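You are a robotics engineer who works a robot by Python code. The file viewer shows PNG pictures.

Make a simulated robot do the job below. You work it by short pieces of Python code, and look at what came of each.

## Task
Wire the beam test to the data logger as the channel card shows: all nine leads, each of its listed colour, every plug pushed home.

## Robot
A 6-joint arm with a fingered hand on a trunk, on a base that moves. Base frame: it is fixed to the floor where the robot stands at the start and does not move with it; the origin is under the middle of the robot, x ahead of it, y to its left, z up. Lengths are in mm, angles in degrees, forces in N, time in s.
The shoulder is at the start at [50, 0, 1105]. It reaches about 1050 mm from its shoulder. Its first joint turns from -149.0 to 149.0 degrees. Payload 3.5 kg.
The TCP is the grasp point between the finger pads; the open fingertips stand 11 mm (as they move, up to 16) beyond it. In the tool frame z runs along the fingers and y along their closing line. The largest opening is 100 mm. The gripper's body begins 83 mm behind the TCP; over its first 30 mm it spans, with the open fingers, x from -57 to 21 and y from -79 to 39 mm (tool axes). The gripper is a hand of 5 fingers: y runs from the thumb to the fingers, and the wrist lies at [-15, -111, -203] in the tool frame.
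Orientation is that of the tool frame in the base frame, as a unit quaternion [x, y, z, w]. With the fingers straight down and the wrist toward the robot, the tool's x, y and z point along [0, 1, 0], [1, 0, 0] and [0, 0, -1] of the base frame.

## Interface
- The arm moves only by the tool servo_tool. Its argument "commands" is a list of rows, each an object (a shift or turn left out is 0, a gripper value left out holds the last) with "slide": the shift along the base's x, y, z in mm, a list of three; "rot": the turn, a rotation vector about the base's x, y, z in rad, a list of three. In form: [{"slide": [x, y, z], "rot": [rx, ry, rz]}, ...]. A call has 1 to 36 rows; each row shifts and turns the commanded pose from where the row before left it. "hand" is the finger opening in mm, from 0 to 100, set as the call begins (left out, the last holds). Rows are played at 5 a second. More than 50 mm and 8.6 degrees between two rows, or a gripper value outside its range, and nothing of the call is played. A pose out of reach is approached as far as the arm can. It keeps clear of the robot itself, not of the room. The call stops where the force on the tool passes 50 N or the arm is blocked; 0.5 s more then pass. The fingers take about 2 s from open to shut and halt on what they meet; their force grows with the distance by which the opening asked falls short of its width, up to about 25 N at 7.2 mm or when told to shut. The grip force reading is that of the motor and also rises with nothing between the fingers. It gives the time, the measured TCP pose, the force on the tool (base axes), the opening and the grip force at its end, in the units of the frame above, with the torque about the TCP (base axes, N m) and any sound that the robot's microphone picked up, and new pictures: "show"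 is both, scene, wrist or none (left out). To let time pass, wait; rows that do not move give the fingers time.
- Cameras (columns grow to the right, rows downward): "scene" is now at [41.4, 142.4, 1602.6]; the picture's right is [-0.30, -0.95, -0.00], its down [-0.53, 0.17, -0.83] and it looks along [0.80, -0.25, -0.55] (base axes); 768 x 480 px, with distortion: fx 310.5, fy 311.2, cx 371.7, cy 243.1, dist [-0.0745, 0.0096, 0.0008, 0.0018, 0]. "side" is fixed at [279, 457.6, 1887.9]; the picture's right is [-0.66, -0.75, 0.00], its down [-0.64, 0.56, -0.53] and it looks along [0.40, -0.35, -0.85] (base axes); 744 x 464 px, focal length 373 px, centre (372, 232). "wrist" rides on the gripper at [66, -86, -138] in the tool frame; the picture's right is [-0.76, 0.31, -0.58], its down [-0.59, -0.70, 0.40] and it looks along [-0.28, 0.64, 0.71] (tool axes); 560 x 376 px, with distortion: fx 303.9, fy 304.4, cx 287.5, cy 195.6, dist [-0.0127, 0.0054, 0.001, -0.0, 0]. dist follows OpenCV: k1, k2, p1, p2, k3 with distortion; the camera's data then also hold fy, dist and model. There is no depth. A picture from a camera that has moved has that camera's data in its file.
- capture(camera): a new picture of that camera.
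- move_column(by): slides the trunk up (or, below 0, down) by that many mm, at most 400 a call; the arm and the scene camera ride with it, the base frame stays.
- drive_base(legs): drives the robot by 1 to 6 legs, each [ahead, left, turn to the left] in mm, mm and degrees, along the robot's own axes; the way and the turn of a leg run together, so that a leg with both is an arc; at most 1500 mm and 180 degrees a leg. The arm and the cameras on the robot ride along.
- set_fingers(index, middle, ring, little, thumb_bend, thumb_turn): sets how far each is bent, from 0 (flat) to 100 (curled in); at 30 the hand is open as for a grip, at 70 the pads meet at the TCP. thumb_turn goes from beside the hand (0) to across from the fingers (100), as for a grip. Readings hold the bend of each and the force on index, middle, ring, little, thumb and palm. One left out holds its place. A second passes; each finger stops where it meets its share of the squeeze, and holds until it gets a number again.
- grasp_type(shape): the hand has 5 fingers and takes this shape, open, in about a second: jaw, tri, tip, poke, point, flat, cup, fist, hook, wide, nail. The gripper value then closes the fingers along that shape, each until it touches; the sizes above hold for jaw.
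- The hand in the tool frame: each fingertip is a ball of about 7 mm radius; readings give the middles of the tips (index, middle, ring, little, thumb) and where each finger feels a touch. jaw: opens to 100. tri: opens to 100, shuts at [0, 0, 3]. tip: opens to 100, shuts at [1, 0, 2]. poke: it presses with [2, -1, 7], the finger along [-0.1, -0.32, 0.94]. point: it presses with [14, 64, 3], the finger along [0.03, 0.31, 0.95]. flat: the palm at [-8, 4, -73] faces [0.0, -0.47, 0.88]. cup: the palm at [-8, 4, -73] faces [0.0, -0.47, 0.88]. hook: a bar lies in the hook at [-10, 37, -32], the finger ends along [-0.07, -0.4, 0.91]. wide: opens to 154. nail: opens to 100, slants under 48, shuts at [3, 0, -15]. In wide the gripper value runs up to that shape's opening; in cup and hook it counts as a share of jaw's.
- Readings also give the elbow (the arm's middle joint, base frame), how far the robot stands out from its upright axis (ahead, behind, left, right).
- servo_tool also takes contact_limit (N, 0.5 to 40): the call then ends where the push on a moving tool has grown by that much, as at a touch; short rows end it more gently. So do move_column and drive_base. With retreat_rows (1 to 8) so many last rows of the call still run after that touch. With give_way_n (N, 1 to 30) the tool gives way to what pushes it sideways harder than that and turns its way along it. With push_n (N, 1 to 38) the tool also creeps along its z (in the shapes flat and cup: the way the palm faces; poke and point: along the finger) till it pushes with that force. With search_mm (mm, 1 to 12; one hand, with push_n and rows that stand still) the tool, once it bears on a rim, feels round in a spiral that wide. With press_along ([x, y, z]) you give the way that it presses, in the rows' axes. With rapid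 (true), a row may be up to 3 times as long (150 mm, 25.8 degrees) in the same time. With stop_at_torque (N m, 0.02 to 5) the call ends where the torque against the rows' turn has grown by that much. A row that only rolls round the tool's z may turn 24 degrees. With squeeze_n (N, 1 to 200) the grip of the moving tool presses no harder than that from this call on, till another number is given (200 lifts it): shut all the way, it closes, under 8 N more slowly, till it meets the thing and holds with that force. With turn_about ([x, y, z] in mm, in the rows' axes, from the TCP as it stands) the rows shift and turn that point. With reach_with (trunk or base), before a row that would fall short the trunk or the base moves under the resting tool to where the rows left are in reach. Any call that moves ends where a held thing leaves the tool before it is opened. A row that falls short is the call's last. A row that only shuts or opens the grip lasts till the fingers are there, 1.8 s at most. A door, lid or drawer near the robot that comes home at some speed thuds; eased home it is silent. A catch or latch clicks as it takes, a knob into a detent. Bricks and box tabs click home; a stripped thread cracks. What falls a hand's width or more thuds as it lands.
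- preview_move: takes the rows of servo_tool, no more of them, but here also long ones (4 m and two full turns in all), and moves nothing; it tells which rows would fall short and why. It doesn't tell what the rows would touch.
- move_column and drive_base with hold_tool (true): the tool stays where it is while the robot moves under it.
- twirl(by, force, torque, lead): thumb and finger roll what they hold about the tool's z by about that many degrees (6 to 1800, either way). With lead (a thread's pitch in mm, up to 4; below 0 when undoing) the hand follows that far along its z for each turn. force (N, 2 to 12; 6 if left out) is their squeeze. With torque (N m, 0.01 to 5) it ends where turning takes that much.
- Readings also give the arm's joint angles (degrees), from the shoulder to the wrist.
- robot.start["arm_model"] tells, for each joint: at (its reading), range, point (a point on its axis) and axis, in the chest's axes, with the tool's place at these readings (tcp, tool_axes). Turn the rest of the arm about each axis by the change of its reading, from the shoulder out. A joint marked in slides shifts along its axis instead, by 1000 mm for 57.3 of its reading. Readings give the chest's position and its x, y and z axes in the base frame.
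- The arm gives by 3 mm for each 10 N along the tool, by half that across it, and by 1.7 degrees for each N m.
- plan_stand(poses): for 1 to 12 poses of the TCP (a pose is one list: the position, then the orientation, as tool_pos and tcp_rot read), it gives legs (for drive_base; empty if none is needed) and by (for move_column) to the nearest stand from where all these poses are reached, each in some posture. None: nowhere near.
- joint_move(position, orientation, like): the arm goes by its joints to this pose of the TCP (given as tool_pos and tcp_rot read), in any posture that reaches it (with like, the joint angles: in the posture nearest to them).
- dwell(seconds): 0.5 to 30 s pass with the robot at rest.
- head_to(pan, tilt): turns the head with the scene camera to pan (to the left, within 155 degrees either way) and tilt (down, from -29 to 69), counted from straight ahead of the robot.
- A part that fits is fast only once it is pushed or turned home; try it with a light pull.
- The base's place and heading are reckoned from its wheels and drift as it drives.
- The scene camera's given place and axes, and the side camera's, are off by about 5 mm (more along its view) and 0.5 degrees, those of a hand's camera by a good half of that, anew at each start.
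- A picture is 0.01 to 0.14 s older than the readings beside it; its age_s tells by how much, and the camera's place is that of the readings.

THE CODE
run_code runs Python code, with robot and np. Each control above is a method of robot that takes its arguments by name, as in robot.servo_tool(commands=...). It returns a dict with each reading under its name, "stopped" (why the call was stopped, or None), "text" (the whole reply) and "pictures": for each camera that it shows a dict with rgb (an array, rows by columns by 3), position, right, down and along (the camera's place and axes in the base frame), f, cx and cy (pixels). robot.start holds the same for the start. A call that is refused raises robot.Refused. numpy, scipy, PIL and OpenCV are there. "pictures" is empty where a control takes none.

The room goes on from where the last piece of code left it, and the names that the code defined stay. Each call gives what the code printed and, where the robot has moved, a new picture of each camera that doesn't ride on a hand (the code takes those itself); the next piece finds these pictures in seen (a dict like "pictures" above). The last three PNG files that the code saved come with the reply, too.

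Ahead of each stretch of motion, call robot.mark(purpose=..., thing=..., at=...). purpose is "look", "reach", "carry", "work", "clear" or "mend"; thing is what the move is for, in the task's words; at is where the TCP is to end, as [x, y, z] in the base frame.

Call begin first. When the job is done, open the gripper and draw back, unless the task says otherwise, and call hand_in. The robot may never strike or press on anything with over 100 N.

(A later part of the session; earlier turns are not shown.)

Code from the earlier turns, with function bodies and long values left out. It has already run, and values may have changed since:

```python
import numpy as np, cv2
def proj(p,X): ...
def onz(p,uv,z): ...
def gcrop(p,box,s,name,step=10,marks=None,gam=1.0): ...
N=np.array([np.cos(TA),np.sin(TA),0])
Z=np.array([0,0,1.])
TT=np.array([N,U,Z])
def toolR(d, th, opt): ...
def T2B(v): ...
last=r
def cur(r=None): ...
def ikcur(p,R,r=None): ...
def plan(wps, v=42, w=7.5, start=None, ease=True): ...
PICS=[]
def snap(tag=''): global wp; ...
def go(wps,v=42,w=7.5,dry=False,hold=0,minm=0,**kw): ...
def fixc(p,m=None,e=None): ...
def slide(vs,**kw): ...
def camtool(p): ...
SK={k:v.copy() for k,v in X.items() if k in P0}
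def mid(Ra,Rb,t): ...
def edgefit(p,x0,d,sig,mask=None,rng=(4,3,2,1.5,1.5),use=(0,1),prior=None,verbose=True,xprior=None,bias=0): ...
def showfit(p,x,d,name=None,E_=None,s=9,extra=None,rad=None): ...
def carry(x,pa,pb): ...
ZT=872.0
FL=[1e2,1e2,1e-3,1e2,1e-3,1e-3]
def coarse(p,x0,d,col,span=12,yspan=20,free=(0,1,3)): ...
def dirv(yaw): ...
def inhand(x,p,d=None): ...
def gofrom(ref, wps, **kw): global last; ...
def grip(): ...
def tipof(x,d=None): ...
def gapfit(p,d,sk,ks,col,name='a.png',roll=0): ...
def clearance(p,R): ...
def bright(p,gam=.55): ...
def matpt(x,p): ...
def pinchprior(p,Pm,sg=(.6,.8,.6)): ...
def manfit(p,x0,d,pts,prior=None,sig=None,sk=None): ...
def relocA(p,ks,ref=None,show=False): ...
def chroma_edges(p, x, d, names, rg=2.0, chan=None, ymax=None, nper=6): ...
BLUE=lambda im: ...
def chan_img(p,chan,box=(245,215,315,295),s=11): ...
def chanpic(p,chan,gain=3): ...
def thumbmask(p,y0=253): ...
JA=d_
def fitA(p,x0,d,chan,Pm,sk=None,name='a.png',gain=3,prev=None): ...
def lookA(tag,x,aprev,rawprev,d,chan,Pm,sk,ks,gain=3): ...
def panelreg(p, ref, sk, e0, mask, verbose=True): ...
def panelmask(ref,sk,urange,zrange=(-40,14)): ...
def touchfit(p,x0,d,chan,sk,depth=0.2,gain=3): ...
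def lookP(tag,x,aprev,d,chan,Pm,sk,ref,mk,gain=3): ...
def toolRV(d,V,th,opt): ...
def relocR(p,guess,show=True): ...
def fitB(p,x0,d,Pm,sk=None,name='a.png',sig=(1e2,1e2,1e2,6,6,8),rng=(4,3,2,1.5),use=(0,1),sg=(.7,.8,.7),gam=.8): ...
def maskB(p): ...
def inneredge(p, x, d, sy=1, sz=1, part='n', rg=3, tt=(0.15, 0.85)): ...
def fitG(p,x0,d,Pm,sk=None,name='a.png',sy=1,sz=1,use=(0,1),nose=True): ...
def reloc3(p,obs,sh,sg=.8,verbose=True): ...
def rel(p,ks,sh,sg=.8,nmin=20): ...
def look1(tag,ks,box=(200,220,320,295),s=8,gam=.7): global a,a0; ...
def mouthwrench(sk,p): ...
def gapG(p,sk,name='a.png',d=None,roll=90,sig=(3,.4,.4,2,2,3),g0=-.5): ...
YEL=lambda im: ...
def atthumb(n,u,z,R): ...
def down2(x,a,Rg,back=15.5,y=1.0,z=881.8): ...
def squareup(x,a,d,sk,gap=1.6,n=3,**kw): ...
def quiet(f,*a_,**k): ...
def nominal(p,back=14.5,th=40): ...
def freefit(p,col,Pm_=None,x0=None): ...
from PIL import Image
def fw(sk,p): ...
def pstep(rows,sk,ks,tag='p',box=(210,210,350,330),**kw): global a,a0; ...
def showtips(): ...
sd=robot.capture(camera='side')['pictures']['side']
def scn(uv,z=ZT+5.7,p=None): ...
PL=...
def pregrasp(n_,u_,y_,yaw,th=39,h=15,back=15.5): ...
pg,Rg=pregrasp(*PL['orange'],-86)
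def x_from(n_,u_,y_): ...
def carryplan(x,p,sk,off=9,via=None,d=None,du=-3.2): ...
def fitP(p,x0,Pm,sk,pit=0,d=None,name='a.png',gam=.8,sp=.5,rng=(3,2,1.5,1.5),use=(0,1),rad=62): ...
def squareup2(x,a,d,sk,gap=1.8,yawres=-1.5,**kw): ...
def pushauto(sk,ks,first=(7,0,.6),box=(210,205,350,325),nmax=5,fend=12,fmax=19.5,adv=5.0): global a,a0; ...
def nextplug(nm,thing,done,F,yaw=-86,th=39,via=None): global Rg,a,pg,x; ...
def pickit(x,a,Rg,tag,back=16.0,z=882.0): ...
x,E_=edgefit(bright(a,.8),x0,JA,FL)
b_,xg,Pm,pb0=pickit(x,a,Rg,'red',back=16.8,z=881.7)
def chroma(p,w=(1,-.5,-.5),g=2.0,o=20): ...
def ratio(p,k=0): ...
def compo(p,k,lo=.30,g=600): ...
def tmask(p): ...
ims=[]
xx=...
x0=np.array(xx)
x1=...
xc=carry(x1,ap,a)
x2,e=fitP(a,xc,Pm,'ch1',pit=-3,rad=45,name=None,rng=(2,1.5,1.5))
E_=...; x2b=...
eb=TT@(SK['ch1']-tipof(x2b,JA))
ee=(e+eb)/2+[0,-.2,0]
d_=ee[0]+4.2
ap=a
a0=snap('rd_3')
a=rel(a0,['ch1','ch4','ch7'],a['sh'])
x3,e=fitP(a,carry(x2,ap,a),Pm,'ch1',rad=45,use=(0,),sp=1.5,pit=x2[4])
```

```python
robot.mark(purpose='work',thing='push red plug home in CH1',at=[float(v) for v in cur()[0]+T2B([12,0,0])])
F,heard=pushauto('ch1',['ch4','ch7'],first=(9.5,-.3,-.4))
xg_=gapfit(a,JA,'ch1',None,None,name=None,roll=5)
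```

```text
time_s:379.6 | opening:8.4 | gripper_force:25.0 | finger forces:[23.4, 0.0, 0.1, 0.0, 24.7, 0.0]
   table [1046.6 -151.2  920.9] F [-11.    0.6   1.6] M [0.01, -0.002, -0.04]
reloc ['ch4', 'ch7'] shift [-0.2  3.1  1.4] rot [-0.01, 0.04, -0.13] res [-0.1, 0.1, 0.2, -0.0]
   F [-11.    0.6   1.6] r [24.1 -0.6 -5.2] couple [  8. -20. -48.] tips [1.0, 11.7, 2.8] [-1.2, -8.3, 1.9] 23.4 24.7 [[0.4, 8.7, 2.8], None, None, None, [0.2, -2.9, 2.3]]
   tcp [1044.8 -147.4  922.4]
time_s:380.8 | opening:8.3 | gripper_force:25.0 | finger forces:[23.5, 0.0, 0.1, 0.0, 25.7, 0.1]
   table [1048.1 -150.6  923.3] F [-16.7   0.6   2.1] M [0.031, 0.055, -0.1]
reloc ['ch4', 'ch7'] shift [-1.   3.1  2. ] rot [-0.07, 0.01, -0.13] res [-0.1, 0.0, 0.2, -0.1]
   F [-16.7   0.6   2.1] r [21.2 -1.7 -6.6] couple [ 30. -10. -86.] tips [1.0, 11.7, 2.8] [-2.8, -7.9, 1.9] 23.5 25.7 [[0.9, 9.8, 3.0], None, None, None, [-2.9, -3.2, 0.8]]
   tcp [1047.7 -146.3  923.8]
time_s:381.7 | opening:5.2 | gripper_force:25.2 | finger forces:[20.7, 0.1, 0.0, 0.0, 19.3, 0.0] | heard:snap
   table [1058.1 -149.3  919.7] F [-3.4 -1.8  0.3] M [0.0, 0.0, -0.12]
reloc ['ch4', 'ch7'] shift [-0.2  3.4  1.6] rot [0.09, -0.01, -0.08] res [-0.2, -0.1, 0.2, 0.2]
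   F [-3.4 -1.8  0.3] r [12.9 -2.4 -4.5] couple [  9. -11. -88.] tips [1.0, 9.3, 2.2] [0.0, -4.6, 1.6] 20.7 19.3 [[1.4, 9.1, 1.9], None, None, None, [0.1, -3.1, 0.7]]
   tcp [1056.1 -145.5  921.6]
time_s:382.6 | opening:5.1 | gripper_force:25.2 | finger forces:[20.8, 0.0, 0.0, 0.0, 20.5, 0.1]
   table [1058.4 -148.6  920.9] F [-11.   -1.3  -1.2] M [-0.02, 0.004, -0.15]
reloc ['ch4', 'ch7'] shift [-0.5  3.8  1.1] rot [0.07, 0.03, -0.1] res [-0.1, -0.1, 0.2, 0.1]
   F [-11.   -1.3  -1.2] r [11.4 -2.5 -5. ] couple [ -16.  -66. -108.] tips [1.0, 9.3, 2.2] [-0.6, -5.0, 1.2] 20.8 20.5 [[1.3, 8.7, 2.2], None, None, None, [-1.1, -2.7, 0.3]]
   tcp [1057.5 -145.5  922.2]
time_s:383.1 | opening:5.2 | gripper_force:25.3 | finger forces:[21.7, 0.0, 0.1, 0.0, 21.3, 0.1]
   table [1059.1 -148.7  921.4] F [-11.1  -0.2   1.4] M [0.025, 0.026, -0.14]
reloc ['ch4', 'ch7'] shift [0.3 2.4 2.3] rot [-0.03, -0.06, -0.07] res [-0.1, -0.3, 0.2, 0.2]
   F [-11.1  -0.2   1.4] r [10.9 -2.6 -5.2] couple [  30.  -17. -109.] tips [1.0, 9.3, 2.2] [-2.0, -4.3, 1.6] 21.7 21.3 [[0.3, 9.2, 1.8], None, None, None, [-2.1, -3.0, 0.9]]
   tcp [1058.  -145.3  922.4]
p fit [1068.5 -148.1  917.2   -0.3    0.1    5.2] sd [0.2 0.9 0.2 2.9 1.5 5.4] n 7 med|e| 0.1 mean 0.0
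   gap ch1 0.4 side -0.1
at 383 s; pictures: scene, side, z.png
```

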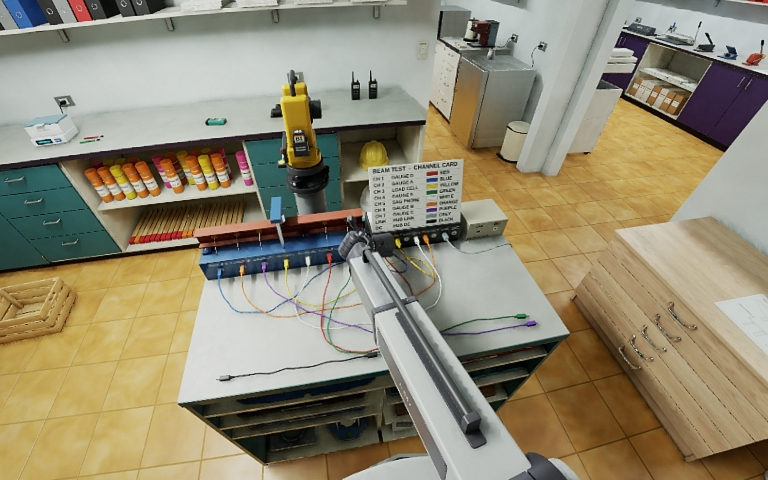

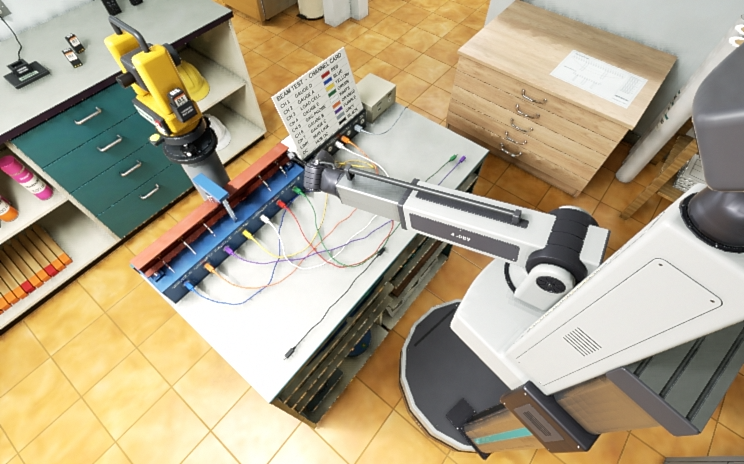

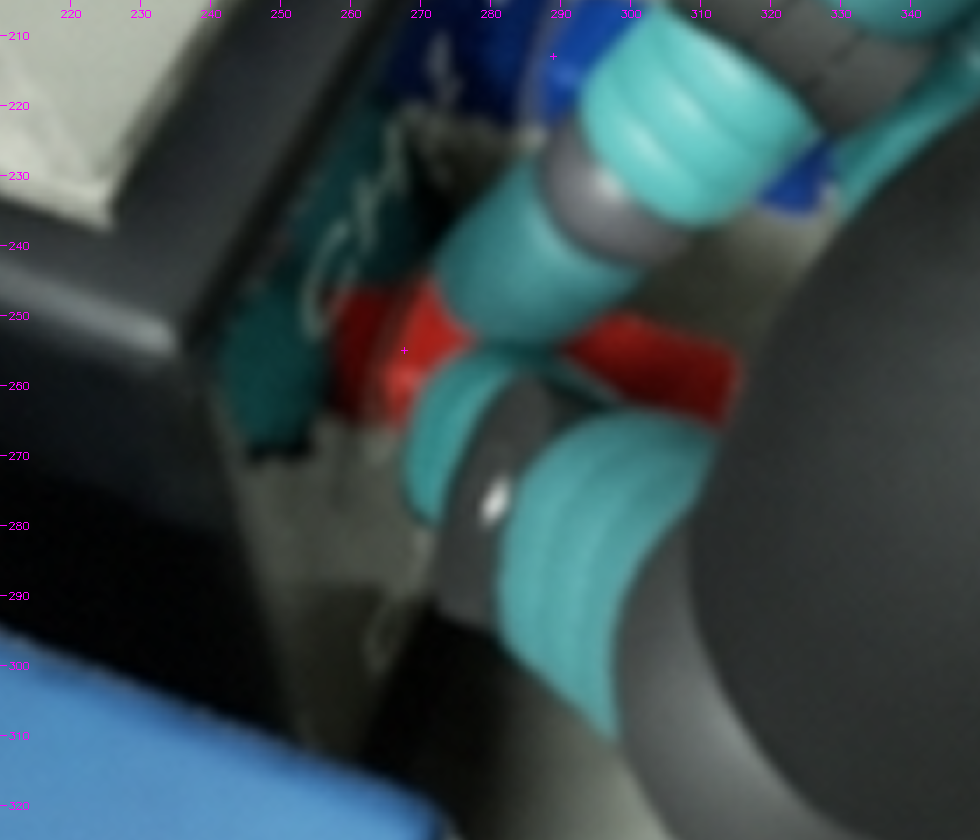

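```python
def letgo(F,thing,op=17):
    robot.mark(purpose='clear',thing=thing,at=[float(v) for v in cur()[0]+T2B([-22,0,22])])
    b=float(np.clip(-F[0]/1.9,0,9))
    return slide([[-b*.6,0,0],[-b*.4,0,0],[0,0,0],[0,0,0],[-2,0,4],[-6,0,9],[-8,0,9]],hand=op)
r=letgo(F,'red plug in CH1')
a0=snap('rd_done');a=rel(a0,['ch4','ch7'],a['sh']);xg_=gapfit(bright(a,.8),JA,'ch1',None,None,roll=5)
gcrop(bright(a,.8),(170,130,350,330),5,'z.png',marks=proj(fixc(a),[SK[k] for k in SK]));
```

```text
time_s:385.0 | opening:22.9 | gripper_force:0.1 | finger forces:[0.0, 0.0, 0.2, 0.0, 0.0, 0.1]
   table [1044.3 -148.6  942.8] F [-0.5 -0.   0.3] M [-0.012, -0.008, 0.02]
reloc ['ch4', 'ch7'] shift [-0.9  2.7  1.8] rot [0.03, 0.07, -0.12] res [-0.1, 0.0, 0.2, 0.0]
rd_done fit [1068.  -147.5  917.1   -0.8   -1.1    3.3] sd [0.2 0.3 0.2 1.8 1.4 4. ] n 20 med|e| 0.19 mean 0.09
   gap ch1 0.9 side 0.4
at 385 s; pictures: scene, side, a.png, z.png
```

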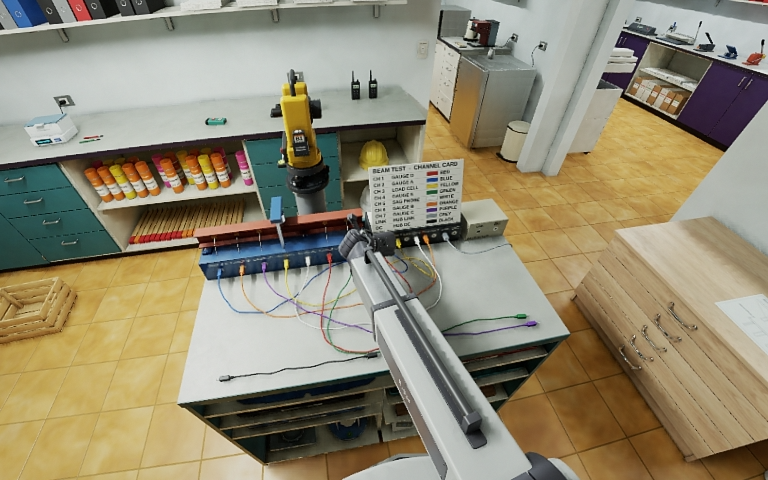

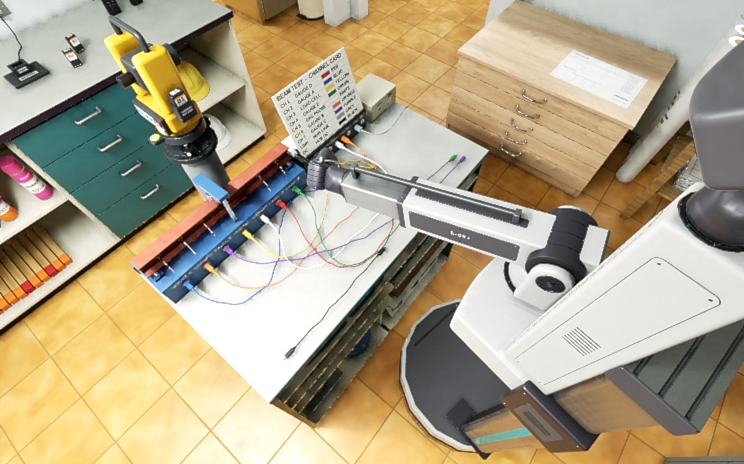

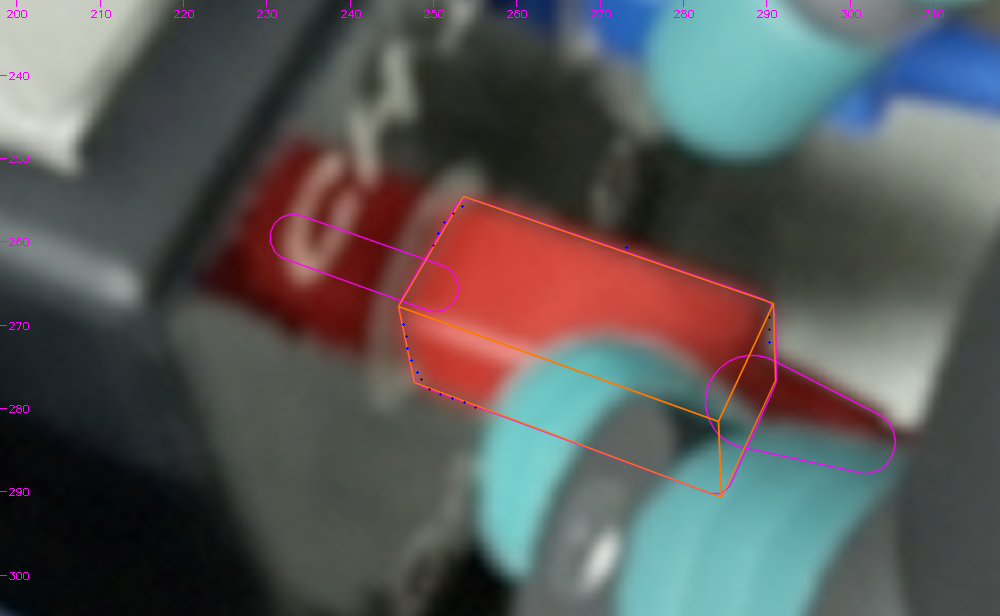

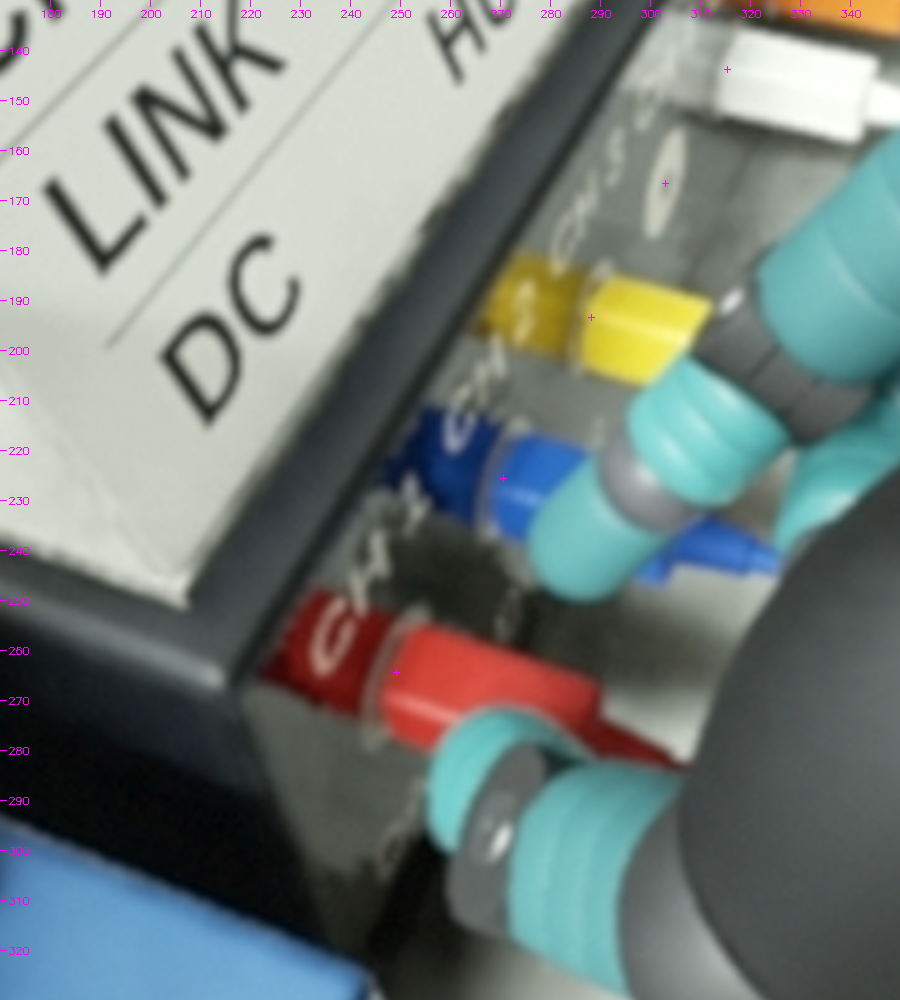

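```python
sc=seen['scene']
def scplug(col,guess,p=None):
    p=p or sc;v=p['rgb'].astype(float);c_=proj(p,T2B([guess[0]-4.2,guess[1]+6.5,878]))[0]
    return c_
print(scplug('g',PL['green']),scplug('p',PL['purple']))
gcrop(sc,(470,295,550,345),12,'sc.png',step=10);gcrop(sc,(290,240,470,370),6,'sd.png',step=10);
```

```text
[520.9 315.7] [531.1 323.4]
at 385 s; pictures: sc.png, sd.png
```

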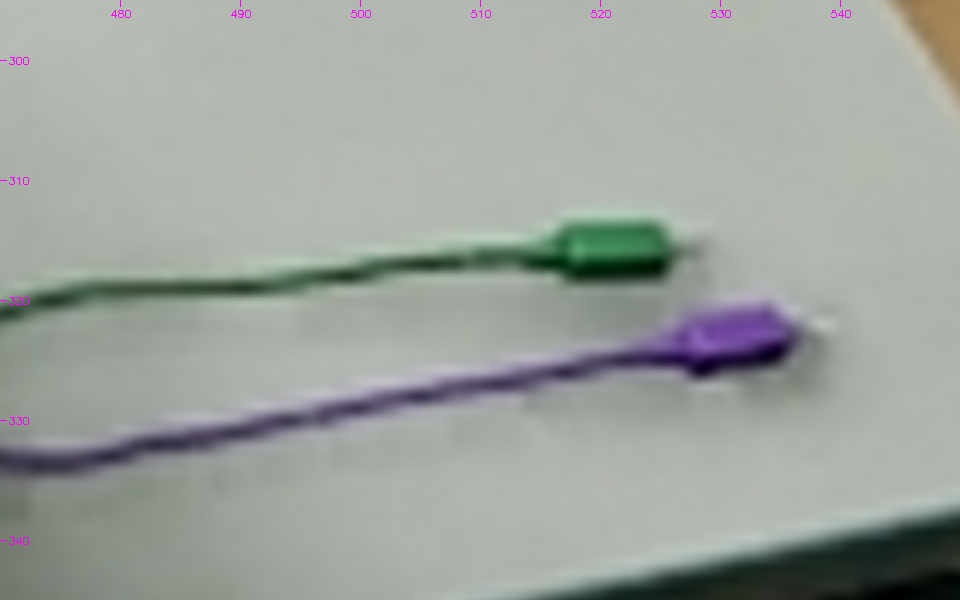

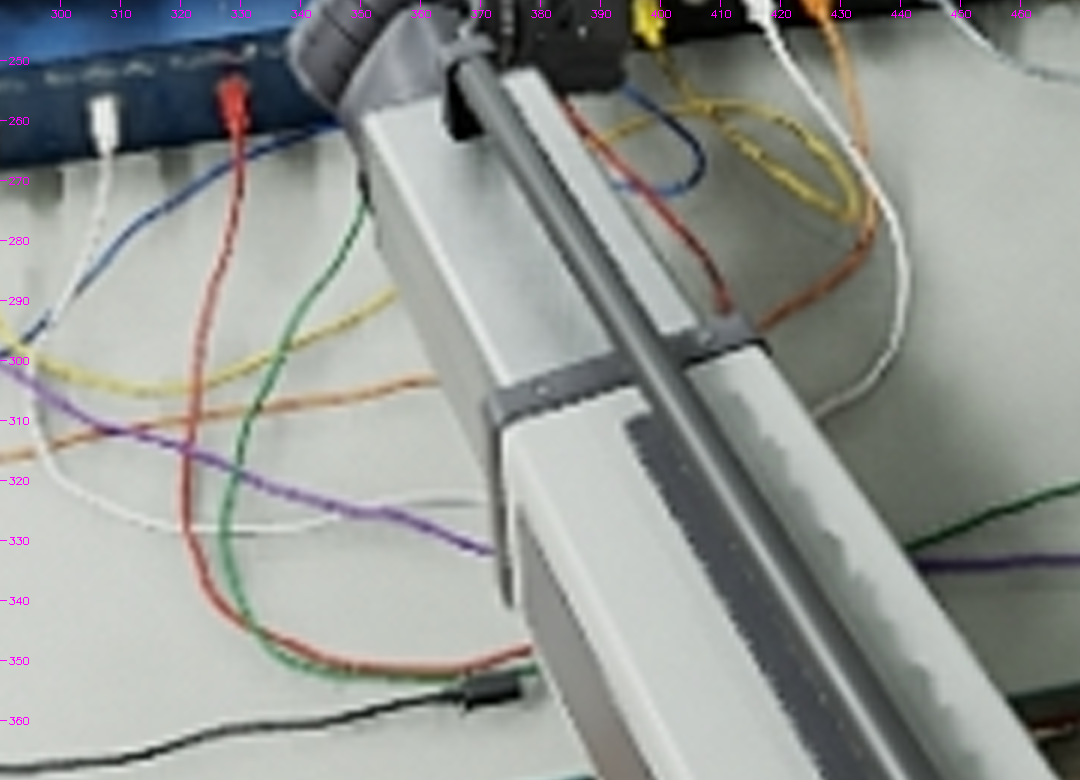

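```python
X_=onz(sc,(437,333),ZT+3);print(TT@X_)
c_=proj(seen['side'],X_)[0];print(c_)
ims=[gcrop(seen['side'],(c_[0]-30,c_[1]-22,c_[0]+30,c_[1]+22),8,None)]
best=[]
for i,p in enumerate(PICS):
    try:
        q=fixc(p);uv=proj(q,X_)[0];d=(X_-q['position'])@q['along']
        if d>0 and 30<uv[0]<530 and 25<uv[1]<350 and p['r']['time_s']>180: best.append((round(d),i,p['tag'],uv))
    except Exception as ex: pass
best.sort(key=lambda t:t[0]);print(best[:12])
for d,i,t,uv in best[:5]:
    ims.append(gcrop(bright(PICS[i],.7),(uv[0]-60,uv[1]-44,uv[0]+60,uv[1]+44),4,None))
while len(ims)%2: ims.append(ims[-1]*0)
ims=[cv2.resize(i,(480,352)) for i in ims]
Image.fromarray(np.vstack([np.hstack(ims[i:i+2]) for i in range(0,len(ims),2)])).save('z.png')
```

```text
[ 711.7 -244.   875. ]
[408.5 208.8]
[]
at 385 s; pictures: z.png
```

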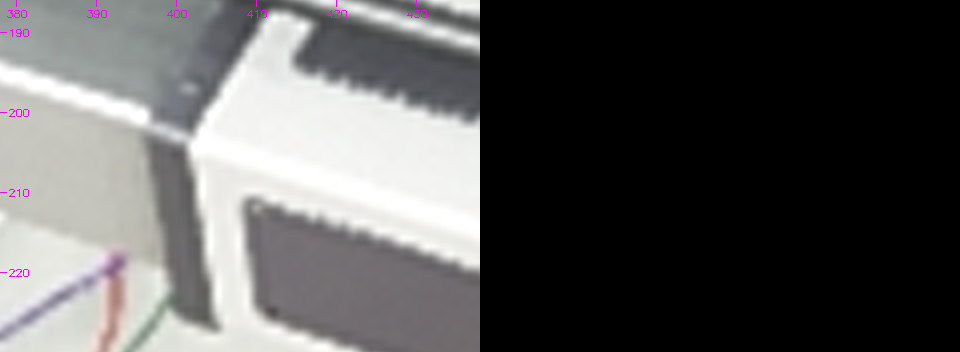

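```python
ims=[gcrop(sd,(385,200,417,232),15,None),gcrop(sd,(356,216,388,248),15,None)]
Image.fromarray(np.hstack(ims)).save('z.png')
st=robot.start['pictures'];print(st.keys())
for k in ('scene','side'):
    c_=proj(st[k],T2B([712,-215,875]))[0];ims.append(gcrop(st[k],(c_[0]-24,c_[1]-24,c_[0]+24,c_[1]+24),10,None))
ims=[cv2.resize(i,(480,480)) for i in ims]
Image.fromarray(np.vstack([np.hstack(ims[:2]),np.hstack(ims[2:])])).save('z.png')
```

```text
dict_keys(['scene', 'wrist', 'side'])
at 385 s; pictures: z.png
```

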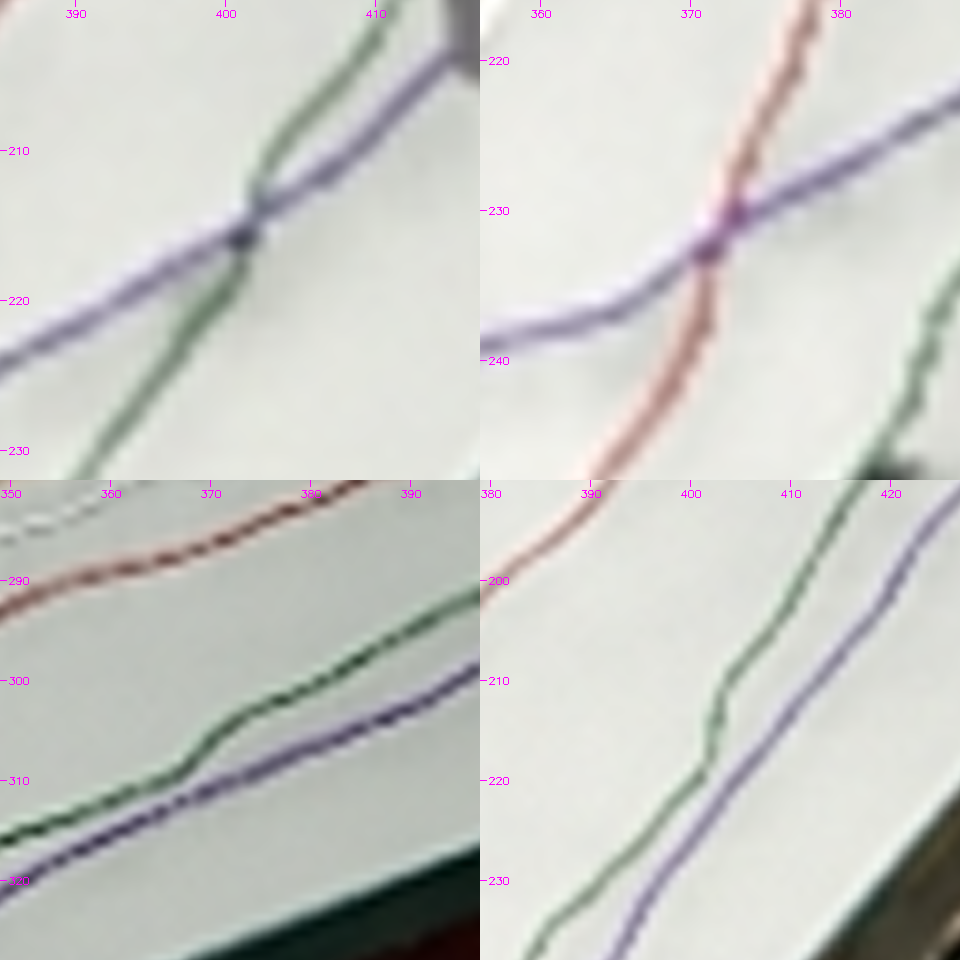

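```python
def toplug(nm,thing,yaw=-86,th=39,**kw):
    global a,x,Rg,pg
    pg,Rg=pregrasp(*PL[nm],yaw,th);p0,Rc=cur();n0,u0,z0=TT@p0;n1,u1,z1=TT@pg
    wps=[(T2B([n0-50,u0-20,970]),mid(Rc,Rg,.12)),(T2B([n1+35,u1+50,935]),mid(Rc,Rg,.85)),(pg,Rg)]
    out=plan(wps);cl=min(clearance(p,R) for p,R in out[1:]);print('clearance',cl,'margin',min(ikcur(p,R)[0] for p,R in out),'L',min(ikcur(p,R)[2] for p,R in out))
    robot.mark(purpose='reach',thing=thing,at=[float(v) for v in pg])
    r=go(wps,**kw);a=snap(nm+'_pre');return a
PL['green']=(718.5,-519.5,-97)
a=toplug('green','green plug (logger end)',yaw=-87,th=38)
x0=coarse(a,x_from(*PL['green']),JA,'green',span=8);print(x0)
x,E_=edgefit(bright(a,.8),x0,JA,FL);showfit(bright(a,.8),x,JA,'a.png',E_,rad=80);
```

```text
clearance (19.9, 'table', 6) margin 2.1734796507365104 L 546.4295674882861
time_s:388.3 | opening:22.9 | gripper_force:0.1 | finger forces:[0.1, 0.0, 0.0, 0.1, 0.0, 0.0]
   table [ 717.  -517.1  895.4] err [-2.7 -1.6 -1.4] [-0.1  0.2 -0.2] F [ 0.1  0.2 -0.6]
[ 714.8 -534.4  877.7  -93.4   -0.     0. ]
green_pre fit [ 715.  -533.2  877.7 -102.2    0.    -0. ] sd [0.1 0.1 0.  0.8 0.  0. ] n 30 med|e| 0.2 mean 0.1
at 388 s; pictures: scene, side, a.png
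```

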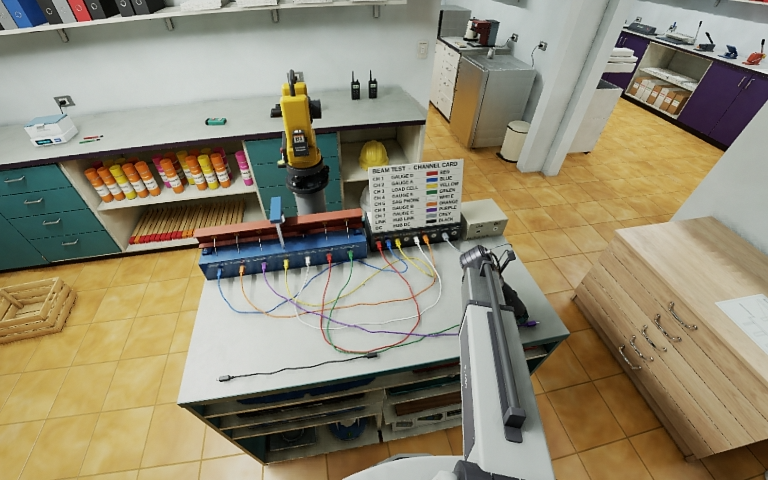

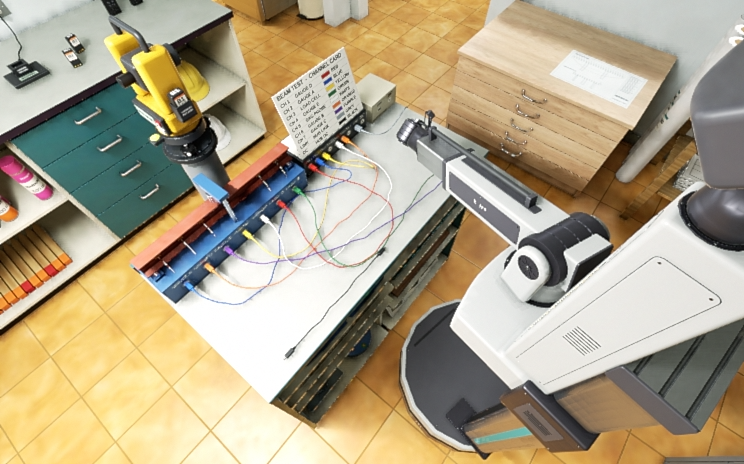

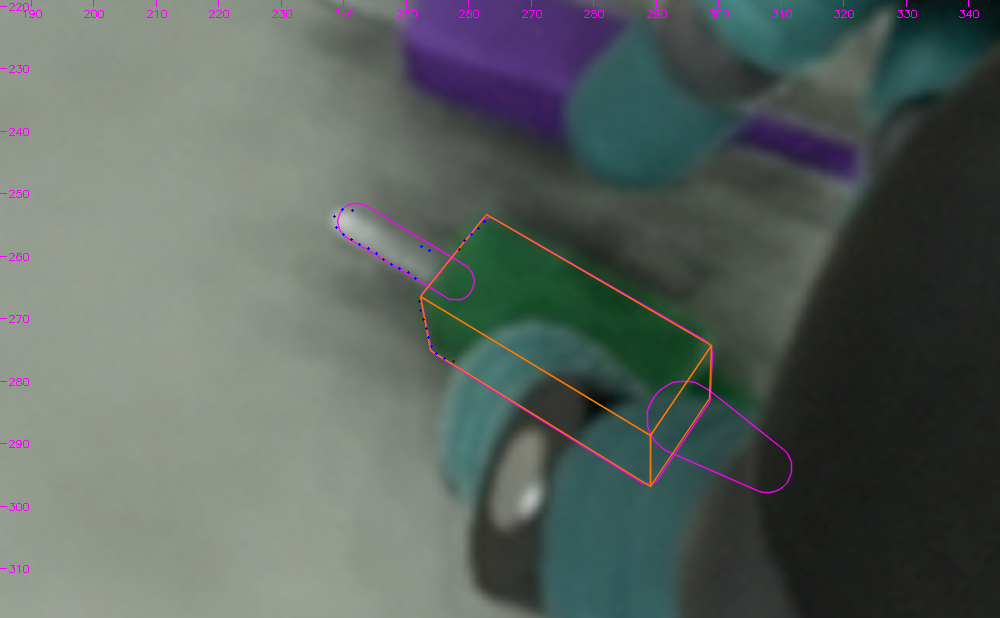

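```python
def gmask(p):
    v=p['rgb'].astype(float)+4;m=((v[...,2]-v[...,0])/v.mean(2)>.28)&((v[...,1]-v[...,2])/v.mean(2)<.2)&(v[...,1]>v[...,2]*.85)
    m=cv2.morphologyEx(m.astype(np.uint8),cv2.MORPH_OPEN,np.ones((3,3),np.uint8));m[:,306:]=1
    t=m.copy();t[:258]=0;t[:,:250]=0;t[320:]=0;ys,xs=np.nonzero(t[:,:300])
    if len(xs)>20: cv2.fillConvexPoly(m,cv2.convexHull(np.c_[xs,ys].astype(np.int32)),1)
    return m
def gcomp(p): return compo(p,(-.5,1,-.5),lo=-.05,g=600)
x,E_=edgefit(gcomp(a),x,JA,FL,mask=gmask(a),rng=(3,2,1.5,1.5));im1=showfit(bright(a,.7),x,JA,None,E_,rad=62)
Rg=toolR(dirv(-88.5),38,'B');print(ikcur(cur()[0]-Z*14,Rg))
r=down2(x,a,Rg,back=17.3,y=1.0,z=881.6)
r=grip();print(r['finger forces'],TT@np.array(r['force']))
b_=snap('green_grip')
x0=nominal(b_,back=17,th=38);x0[2]=877.7;x0[4]=0;print(x0)
xg,E_=edgefit(gcomp(b_),x0,JA,FL,rng=(5,4,3,2,1.5),mask=gmask(b_));im2=showfit(bright(b_,.7),xg,JA,None,E_,rad=62);inhand(xg,b_,JA);Pm=matpt(xg,b_);print('Pm',Pm)
xx,_=edgefit(gcomp(b_),xg,JA,(1e2,1e2,1e2,6,6,8),rng=(2,1.5,1.5),prior=pinchprior(b_,Pm,(.7,.8,.7)),mask=gmask(b_));pb0=xx[4]
Image.fromarray(np.vstack([im1[:600,:990],im2[:600,:990]])).save('a.png')
```

```text
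green_pre fit [ 714.9 -533.1  877.7  -99.7   -0.    -0. ] sd [0.1 0.1 0.  0.3 0.  0. ] n 64 med|e| 0.35 mean 0.3
(np.float64(0.3560830746376382), array([ 12.6,  73.4,   0. ,   7.4, -45. , -98.3, 171.6]), np.float64(608.4716918941366))
time_s:389.7 | opening:23.0 | gripper_force:0.0 | finger forces:[0.0, 0.0, 0.1, 0.0, 0.7, 0.0]
   moved [  2.3   1.2 -14. ] F [-0.3  0.7 -0.2] [None, None, None, None, [-5.3, -16.6, 10.6]] [ 720.2 -514.9  881.2]
time_s:391.2 | opening:16.8 | gripper_force:11.4 | finger forces:[8.4, 0.0, 0.0, 0.1, 8.3, 0.0]
   table [ 720.2 -515.1  880.9] F [-0.  -0.2 -0.4] M [0.012, 0.008, -0.01]
[0.5, 13.8, 3.2] [0.6, -8.2, 2.2] [[-0.3, 9.0, 3.4], None, None, None, [-0.6, -3.7, 2.2]]
[8.4, 0.0, 0.0, 0.1, 8.3, 0.0] [-0.  -0.2 -0.4]
[ 716.3 -532.8  877.7  -88.1    0.     0. ]
green_grip fit [ 716.1 -532.5  877.7  -90.    -0.    -0. ] sd [0.1 0.1 0.  0.4 0.  0. ] n 60 med|e| 0.3 mean 0.26
   centre in tool [1.9 2.6 6.4] tcp [ 718.5 -513.6  881.5]
Pm [-16.8  -0.4   2. ]
green_grip fit [ 715.8 -532.7  877.   -90.6   -1.    -2.4] sd [0.3 0.2 0.5 0.8 1.3 2. ] n 57 med|e| 0.22 mean 0.17
at 391 s; pictures: scene, side, a.png
```

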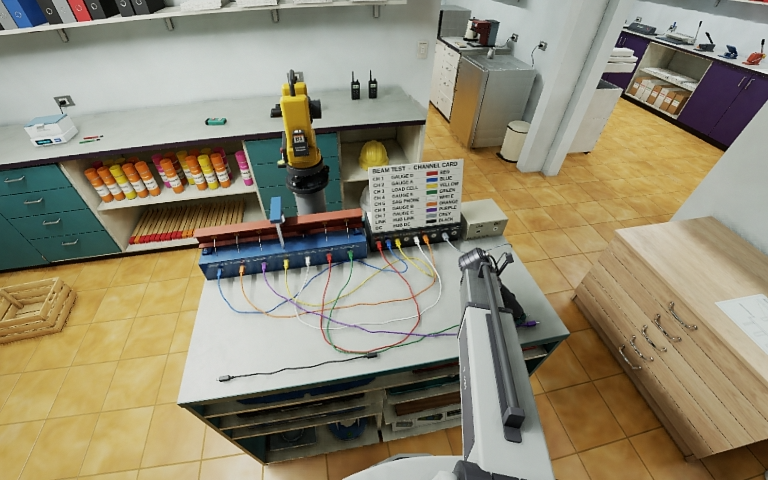

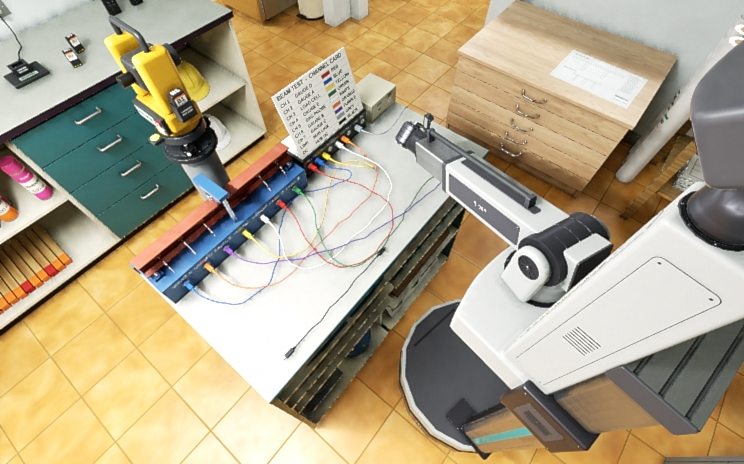

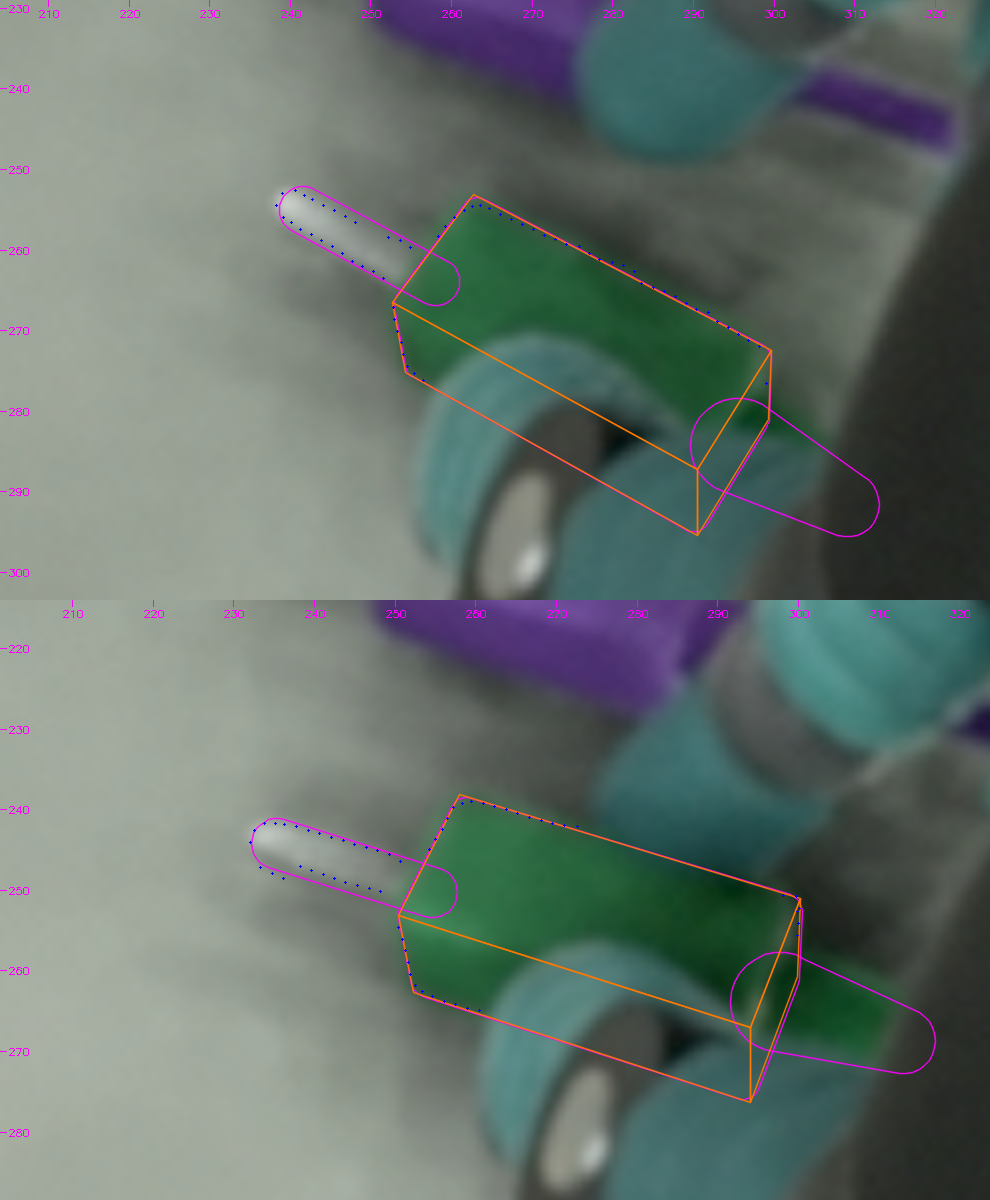

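```python
pt,Rt,p0,Rc=carryplan(xg,b_,'ch4',off=9.5,du=-2.7);print(TT@pt)
wps=[(p0+T2B([4,3,22]),Rc),(T2B([790,-490,945]),mid(Rc,Rt,.15)),(T2B([900,-420,965]),mid(Rc,Rt,.5)),(T2B([972,-285,952]),mid(Rc,Rt,.88)),(pt-N*20+Z*6,Rt),(pt,Rt)]
out=plan(wps,30,6.5);print(len(out),min(clearance(p,R) for p,R in out),min(ikcur(p,R)[0] for p,R in out))
robot.mark(purpose='carry',thing='green plug to CH4',at=[float(v) for v in pt+N*23])
r=gofrom(b_,wps,v=30,w=6.5)
a0=snap('gr_1');a=rel(a0,['ch4','ch7','dc'],[-.3,2.7,.9])
xc=carry(xg,b_,a)
def fitC(p,x0,comp,mask,sk,sp=6,use=(0,1),name='a.png',rng=(3,2,1.5,1.5),rad=55):
    x,E_=edgefit(comp(p),x0,JA,(1e2,1e2,1e2,6,sp,8),rng=rng,prior=pinchprior(p,Pm,(.7,.8,.4)),mask=mask(p),use=use)
    e=TT@(SK[sk]-tipof(x,JA));print('  e',e,'prior',pinchprior(p,Pm,(1,1,1))(x),'tips',p['r']['fingertips'][0],p['r']['fingertips'][4],'tcp',TT@camtool(p)[0])
    if name: showfit(bright(p,.8),x,JA,name,E_,rad=rad,extra=[SK[sk]])
    return x,e
xb,e=fitC(a,xc,gcomp,gmask,'ch4',use=(0,),name='b.png',rng=(4,3,2,1.5))
x1,e=fitC(a,xb,gcomp,gmask,'ch4',rng=(2,1.5,1.5))
```

```text
[1025.  -249.8  921.3]
18 (20.1, 'table', 6) 0.9691212268913887
time_s:395.3 | opening:8.2 | gripper_force:11.3 | finger forces:[14.4, 0.0, 0.0, 0.1, 14.4, 0.0]
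   table [1027.6 -248.4  922.1] err [2.6 1.4 0.8] [-0.2  0.5 -0.5] F [-0.  -0.1 -0.6]
reloc ['ch4', 'ch7', 'dc'] shift [-0.3  2.7  0.9] rot [0.05, 0.01, -0.15] res [-0.1, -0.1, 0.0, 0.1, 0.2, 0.0]
gr_1 fit [1047.2 -248.   921.5   -2.8    1.6    6.5] sd [0.2 0.5 0.8 1.9 3.1 3.3] n 30 med|e| 0.2 mean -0.12
  e [ 6.3 -1.2 -4.7] prior [ 1.3 -0.4  0.1] tips [3.4, 12.4, 2.3] [1.3, -8.3, 1.9] tcp [1026.1 -246.1  922.6]
gr_1 fit [1047.4 -248.2  921.7   -3.9    2.9    7.3] sd [0.2 0.3 0.5 0.8 1.5 3.1] n 55 med|e| 0.33 mean 0.18
  e [ 6.1 -0.7 -5.2] prior [ 1.3 -0.5  0.4] tips [3.4, 12.4, 2.3] [1.3, -8.3, 1.9] tcp [1026.1 -246.1  922.6]
at 395 s; pictures: scene, side, b.png, a.png
```

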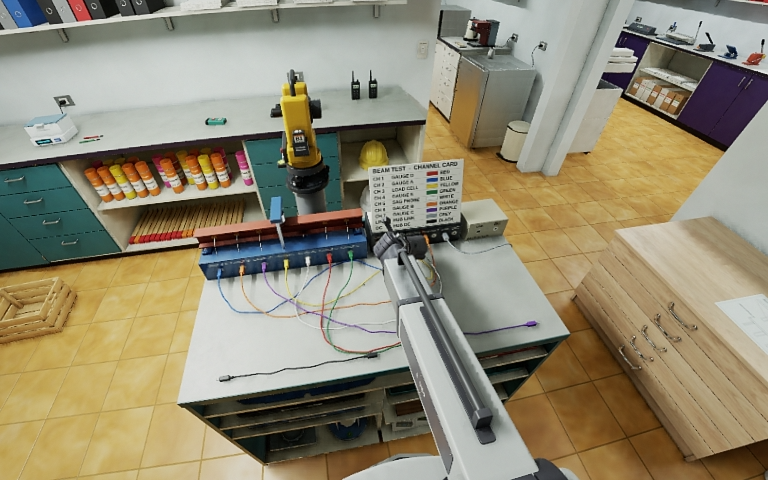

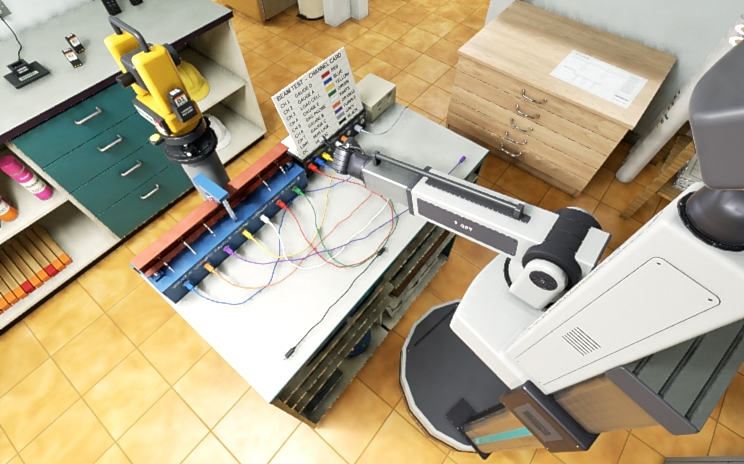

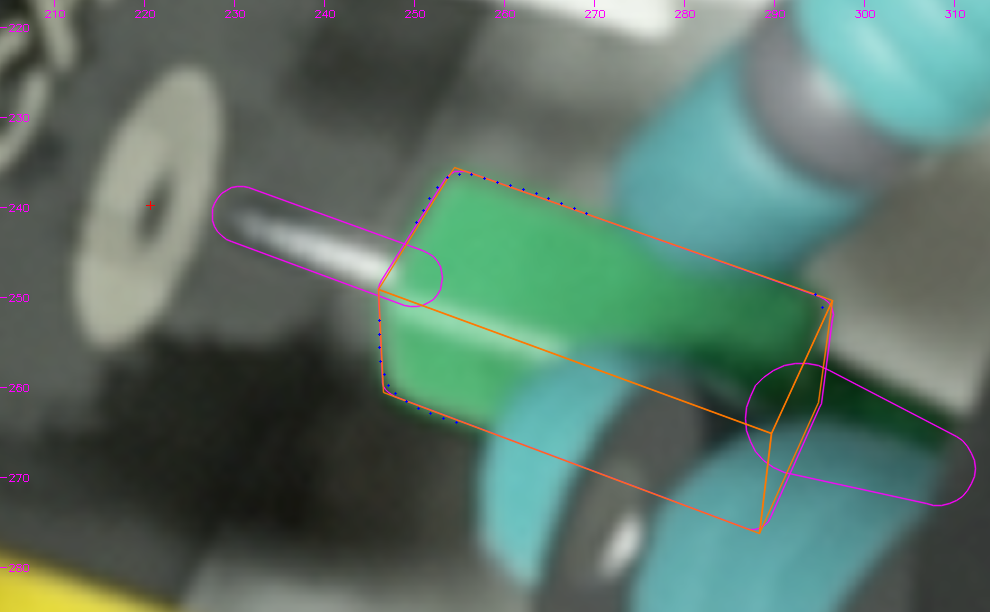

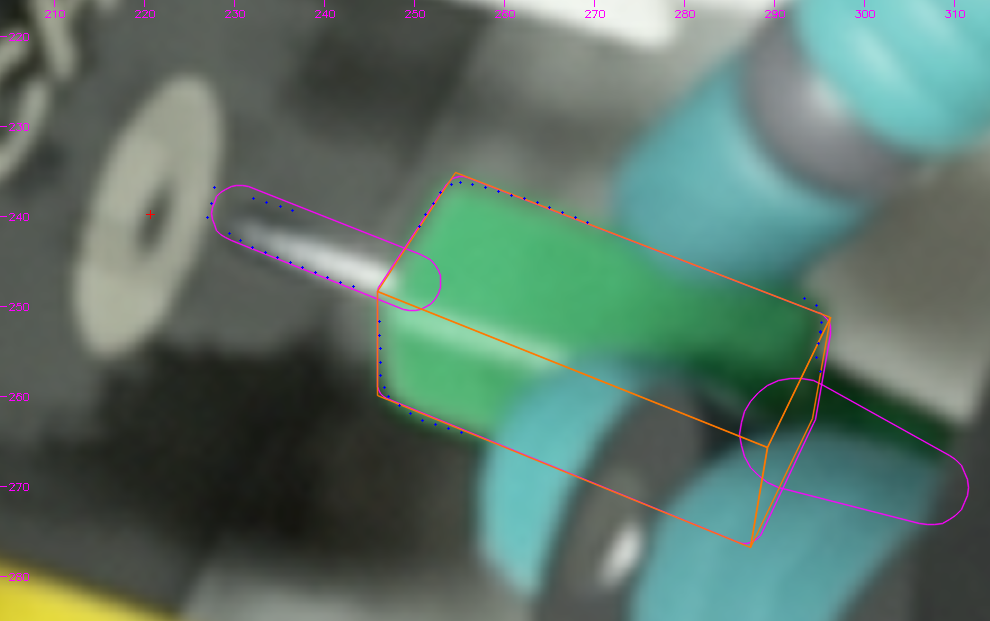

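```python
Pm=Pm+np.array([-1.0,0,0])*.8
xb=np.array(xb);xb[4]=1.5
x1,e=fitC(a,xb,gcomp,gmask,'ch4',use=(0,),name=None,rng=(2,1.5),sp=.4)
r=squareup2(x1,a,JA,'ch4',gap=2.0,yawres=-1.5)
ap=a;a0=snap('gr_2');a=rel(a0,['ch4','ch7','dc'],a['sh'])
xc=carry(x1,ap,a)
xb,eb=fitC(a,xc,gcomp,gmask,'ch4',use=(0,),name='b.png',sp=.4,rad=45)
x2,e=fitC(a,xb,gcomp,gmask,'ch4',rng=(2,1.5,1.5),sp=.4,name=None)
gcrop(bright(a,.7),(212,226,262,266),16,'z.png');print(TT@np.array(last['force']))
```

```text
gr_1 fit [1047.5 -248.3  920.9   -3.1    1.4    7. ] sd [0.1 0.2 0.4 0.8 0.4 2.9] n 36 med|e| 0.24 mean 0.01
  e [ 5.9 -0.8 -4. ] prior [ 0.6 -0.2  0.3] tips [3.4, 12.4, 2.3] [1.3, -8.3, 1.9] tcp [1026.1 -246.1  922.6]
   step [ 3.9 -1.4 -4.1] [0.  0.  1.1]
time_s:396.3 | opening:5.9 | gripper_force:11.2 | finger forces:[10.9, 0.1, 0.0, 0.0, 10.9, 0.0]
reloc ['ch4', 'ch7', 'dc'] shift [-1.1  2.9  1. ] rot [0.03, 0.04, -0.16] res [-0.1, -0.0, 0.0, 0.0, 0.2, 0.0]
gr_2 fit [1051.  -250.6  915.8   -5.5    1.3    7.7] sd [0.1 0.2 0.4 1.  0.4 2.9] n 36 med|e| 0.27 mean -0.02
  e [2.5 2.1 1. ] prior [ 0.1 -0.4  0.3] tips [1.1, 13.2, 3.0] [2.3, -9.2, 3.3] tcp [1029.8 -248.1  919. ]
gr_2 fit [1050.9 -251.   915.7   -7.4    1.     7.7] sd [0.1 0.2 0.4 0.5 0.4 2.8] n 56 med|e| 0.33 mean 0.11
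  e [2.7 3.  1.2] prior [ 0.1 -0.7  0.3] tips [1.1, 13.2, 3.0] [2.3, -9.2, 3.3] tcp [1029.8 -248.1  919. ]
[-0.6 -0.2 -0.2]
at 396 s; pictures: scene, side, b.png, z.png
```

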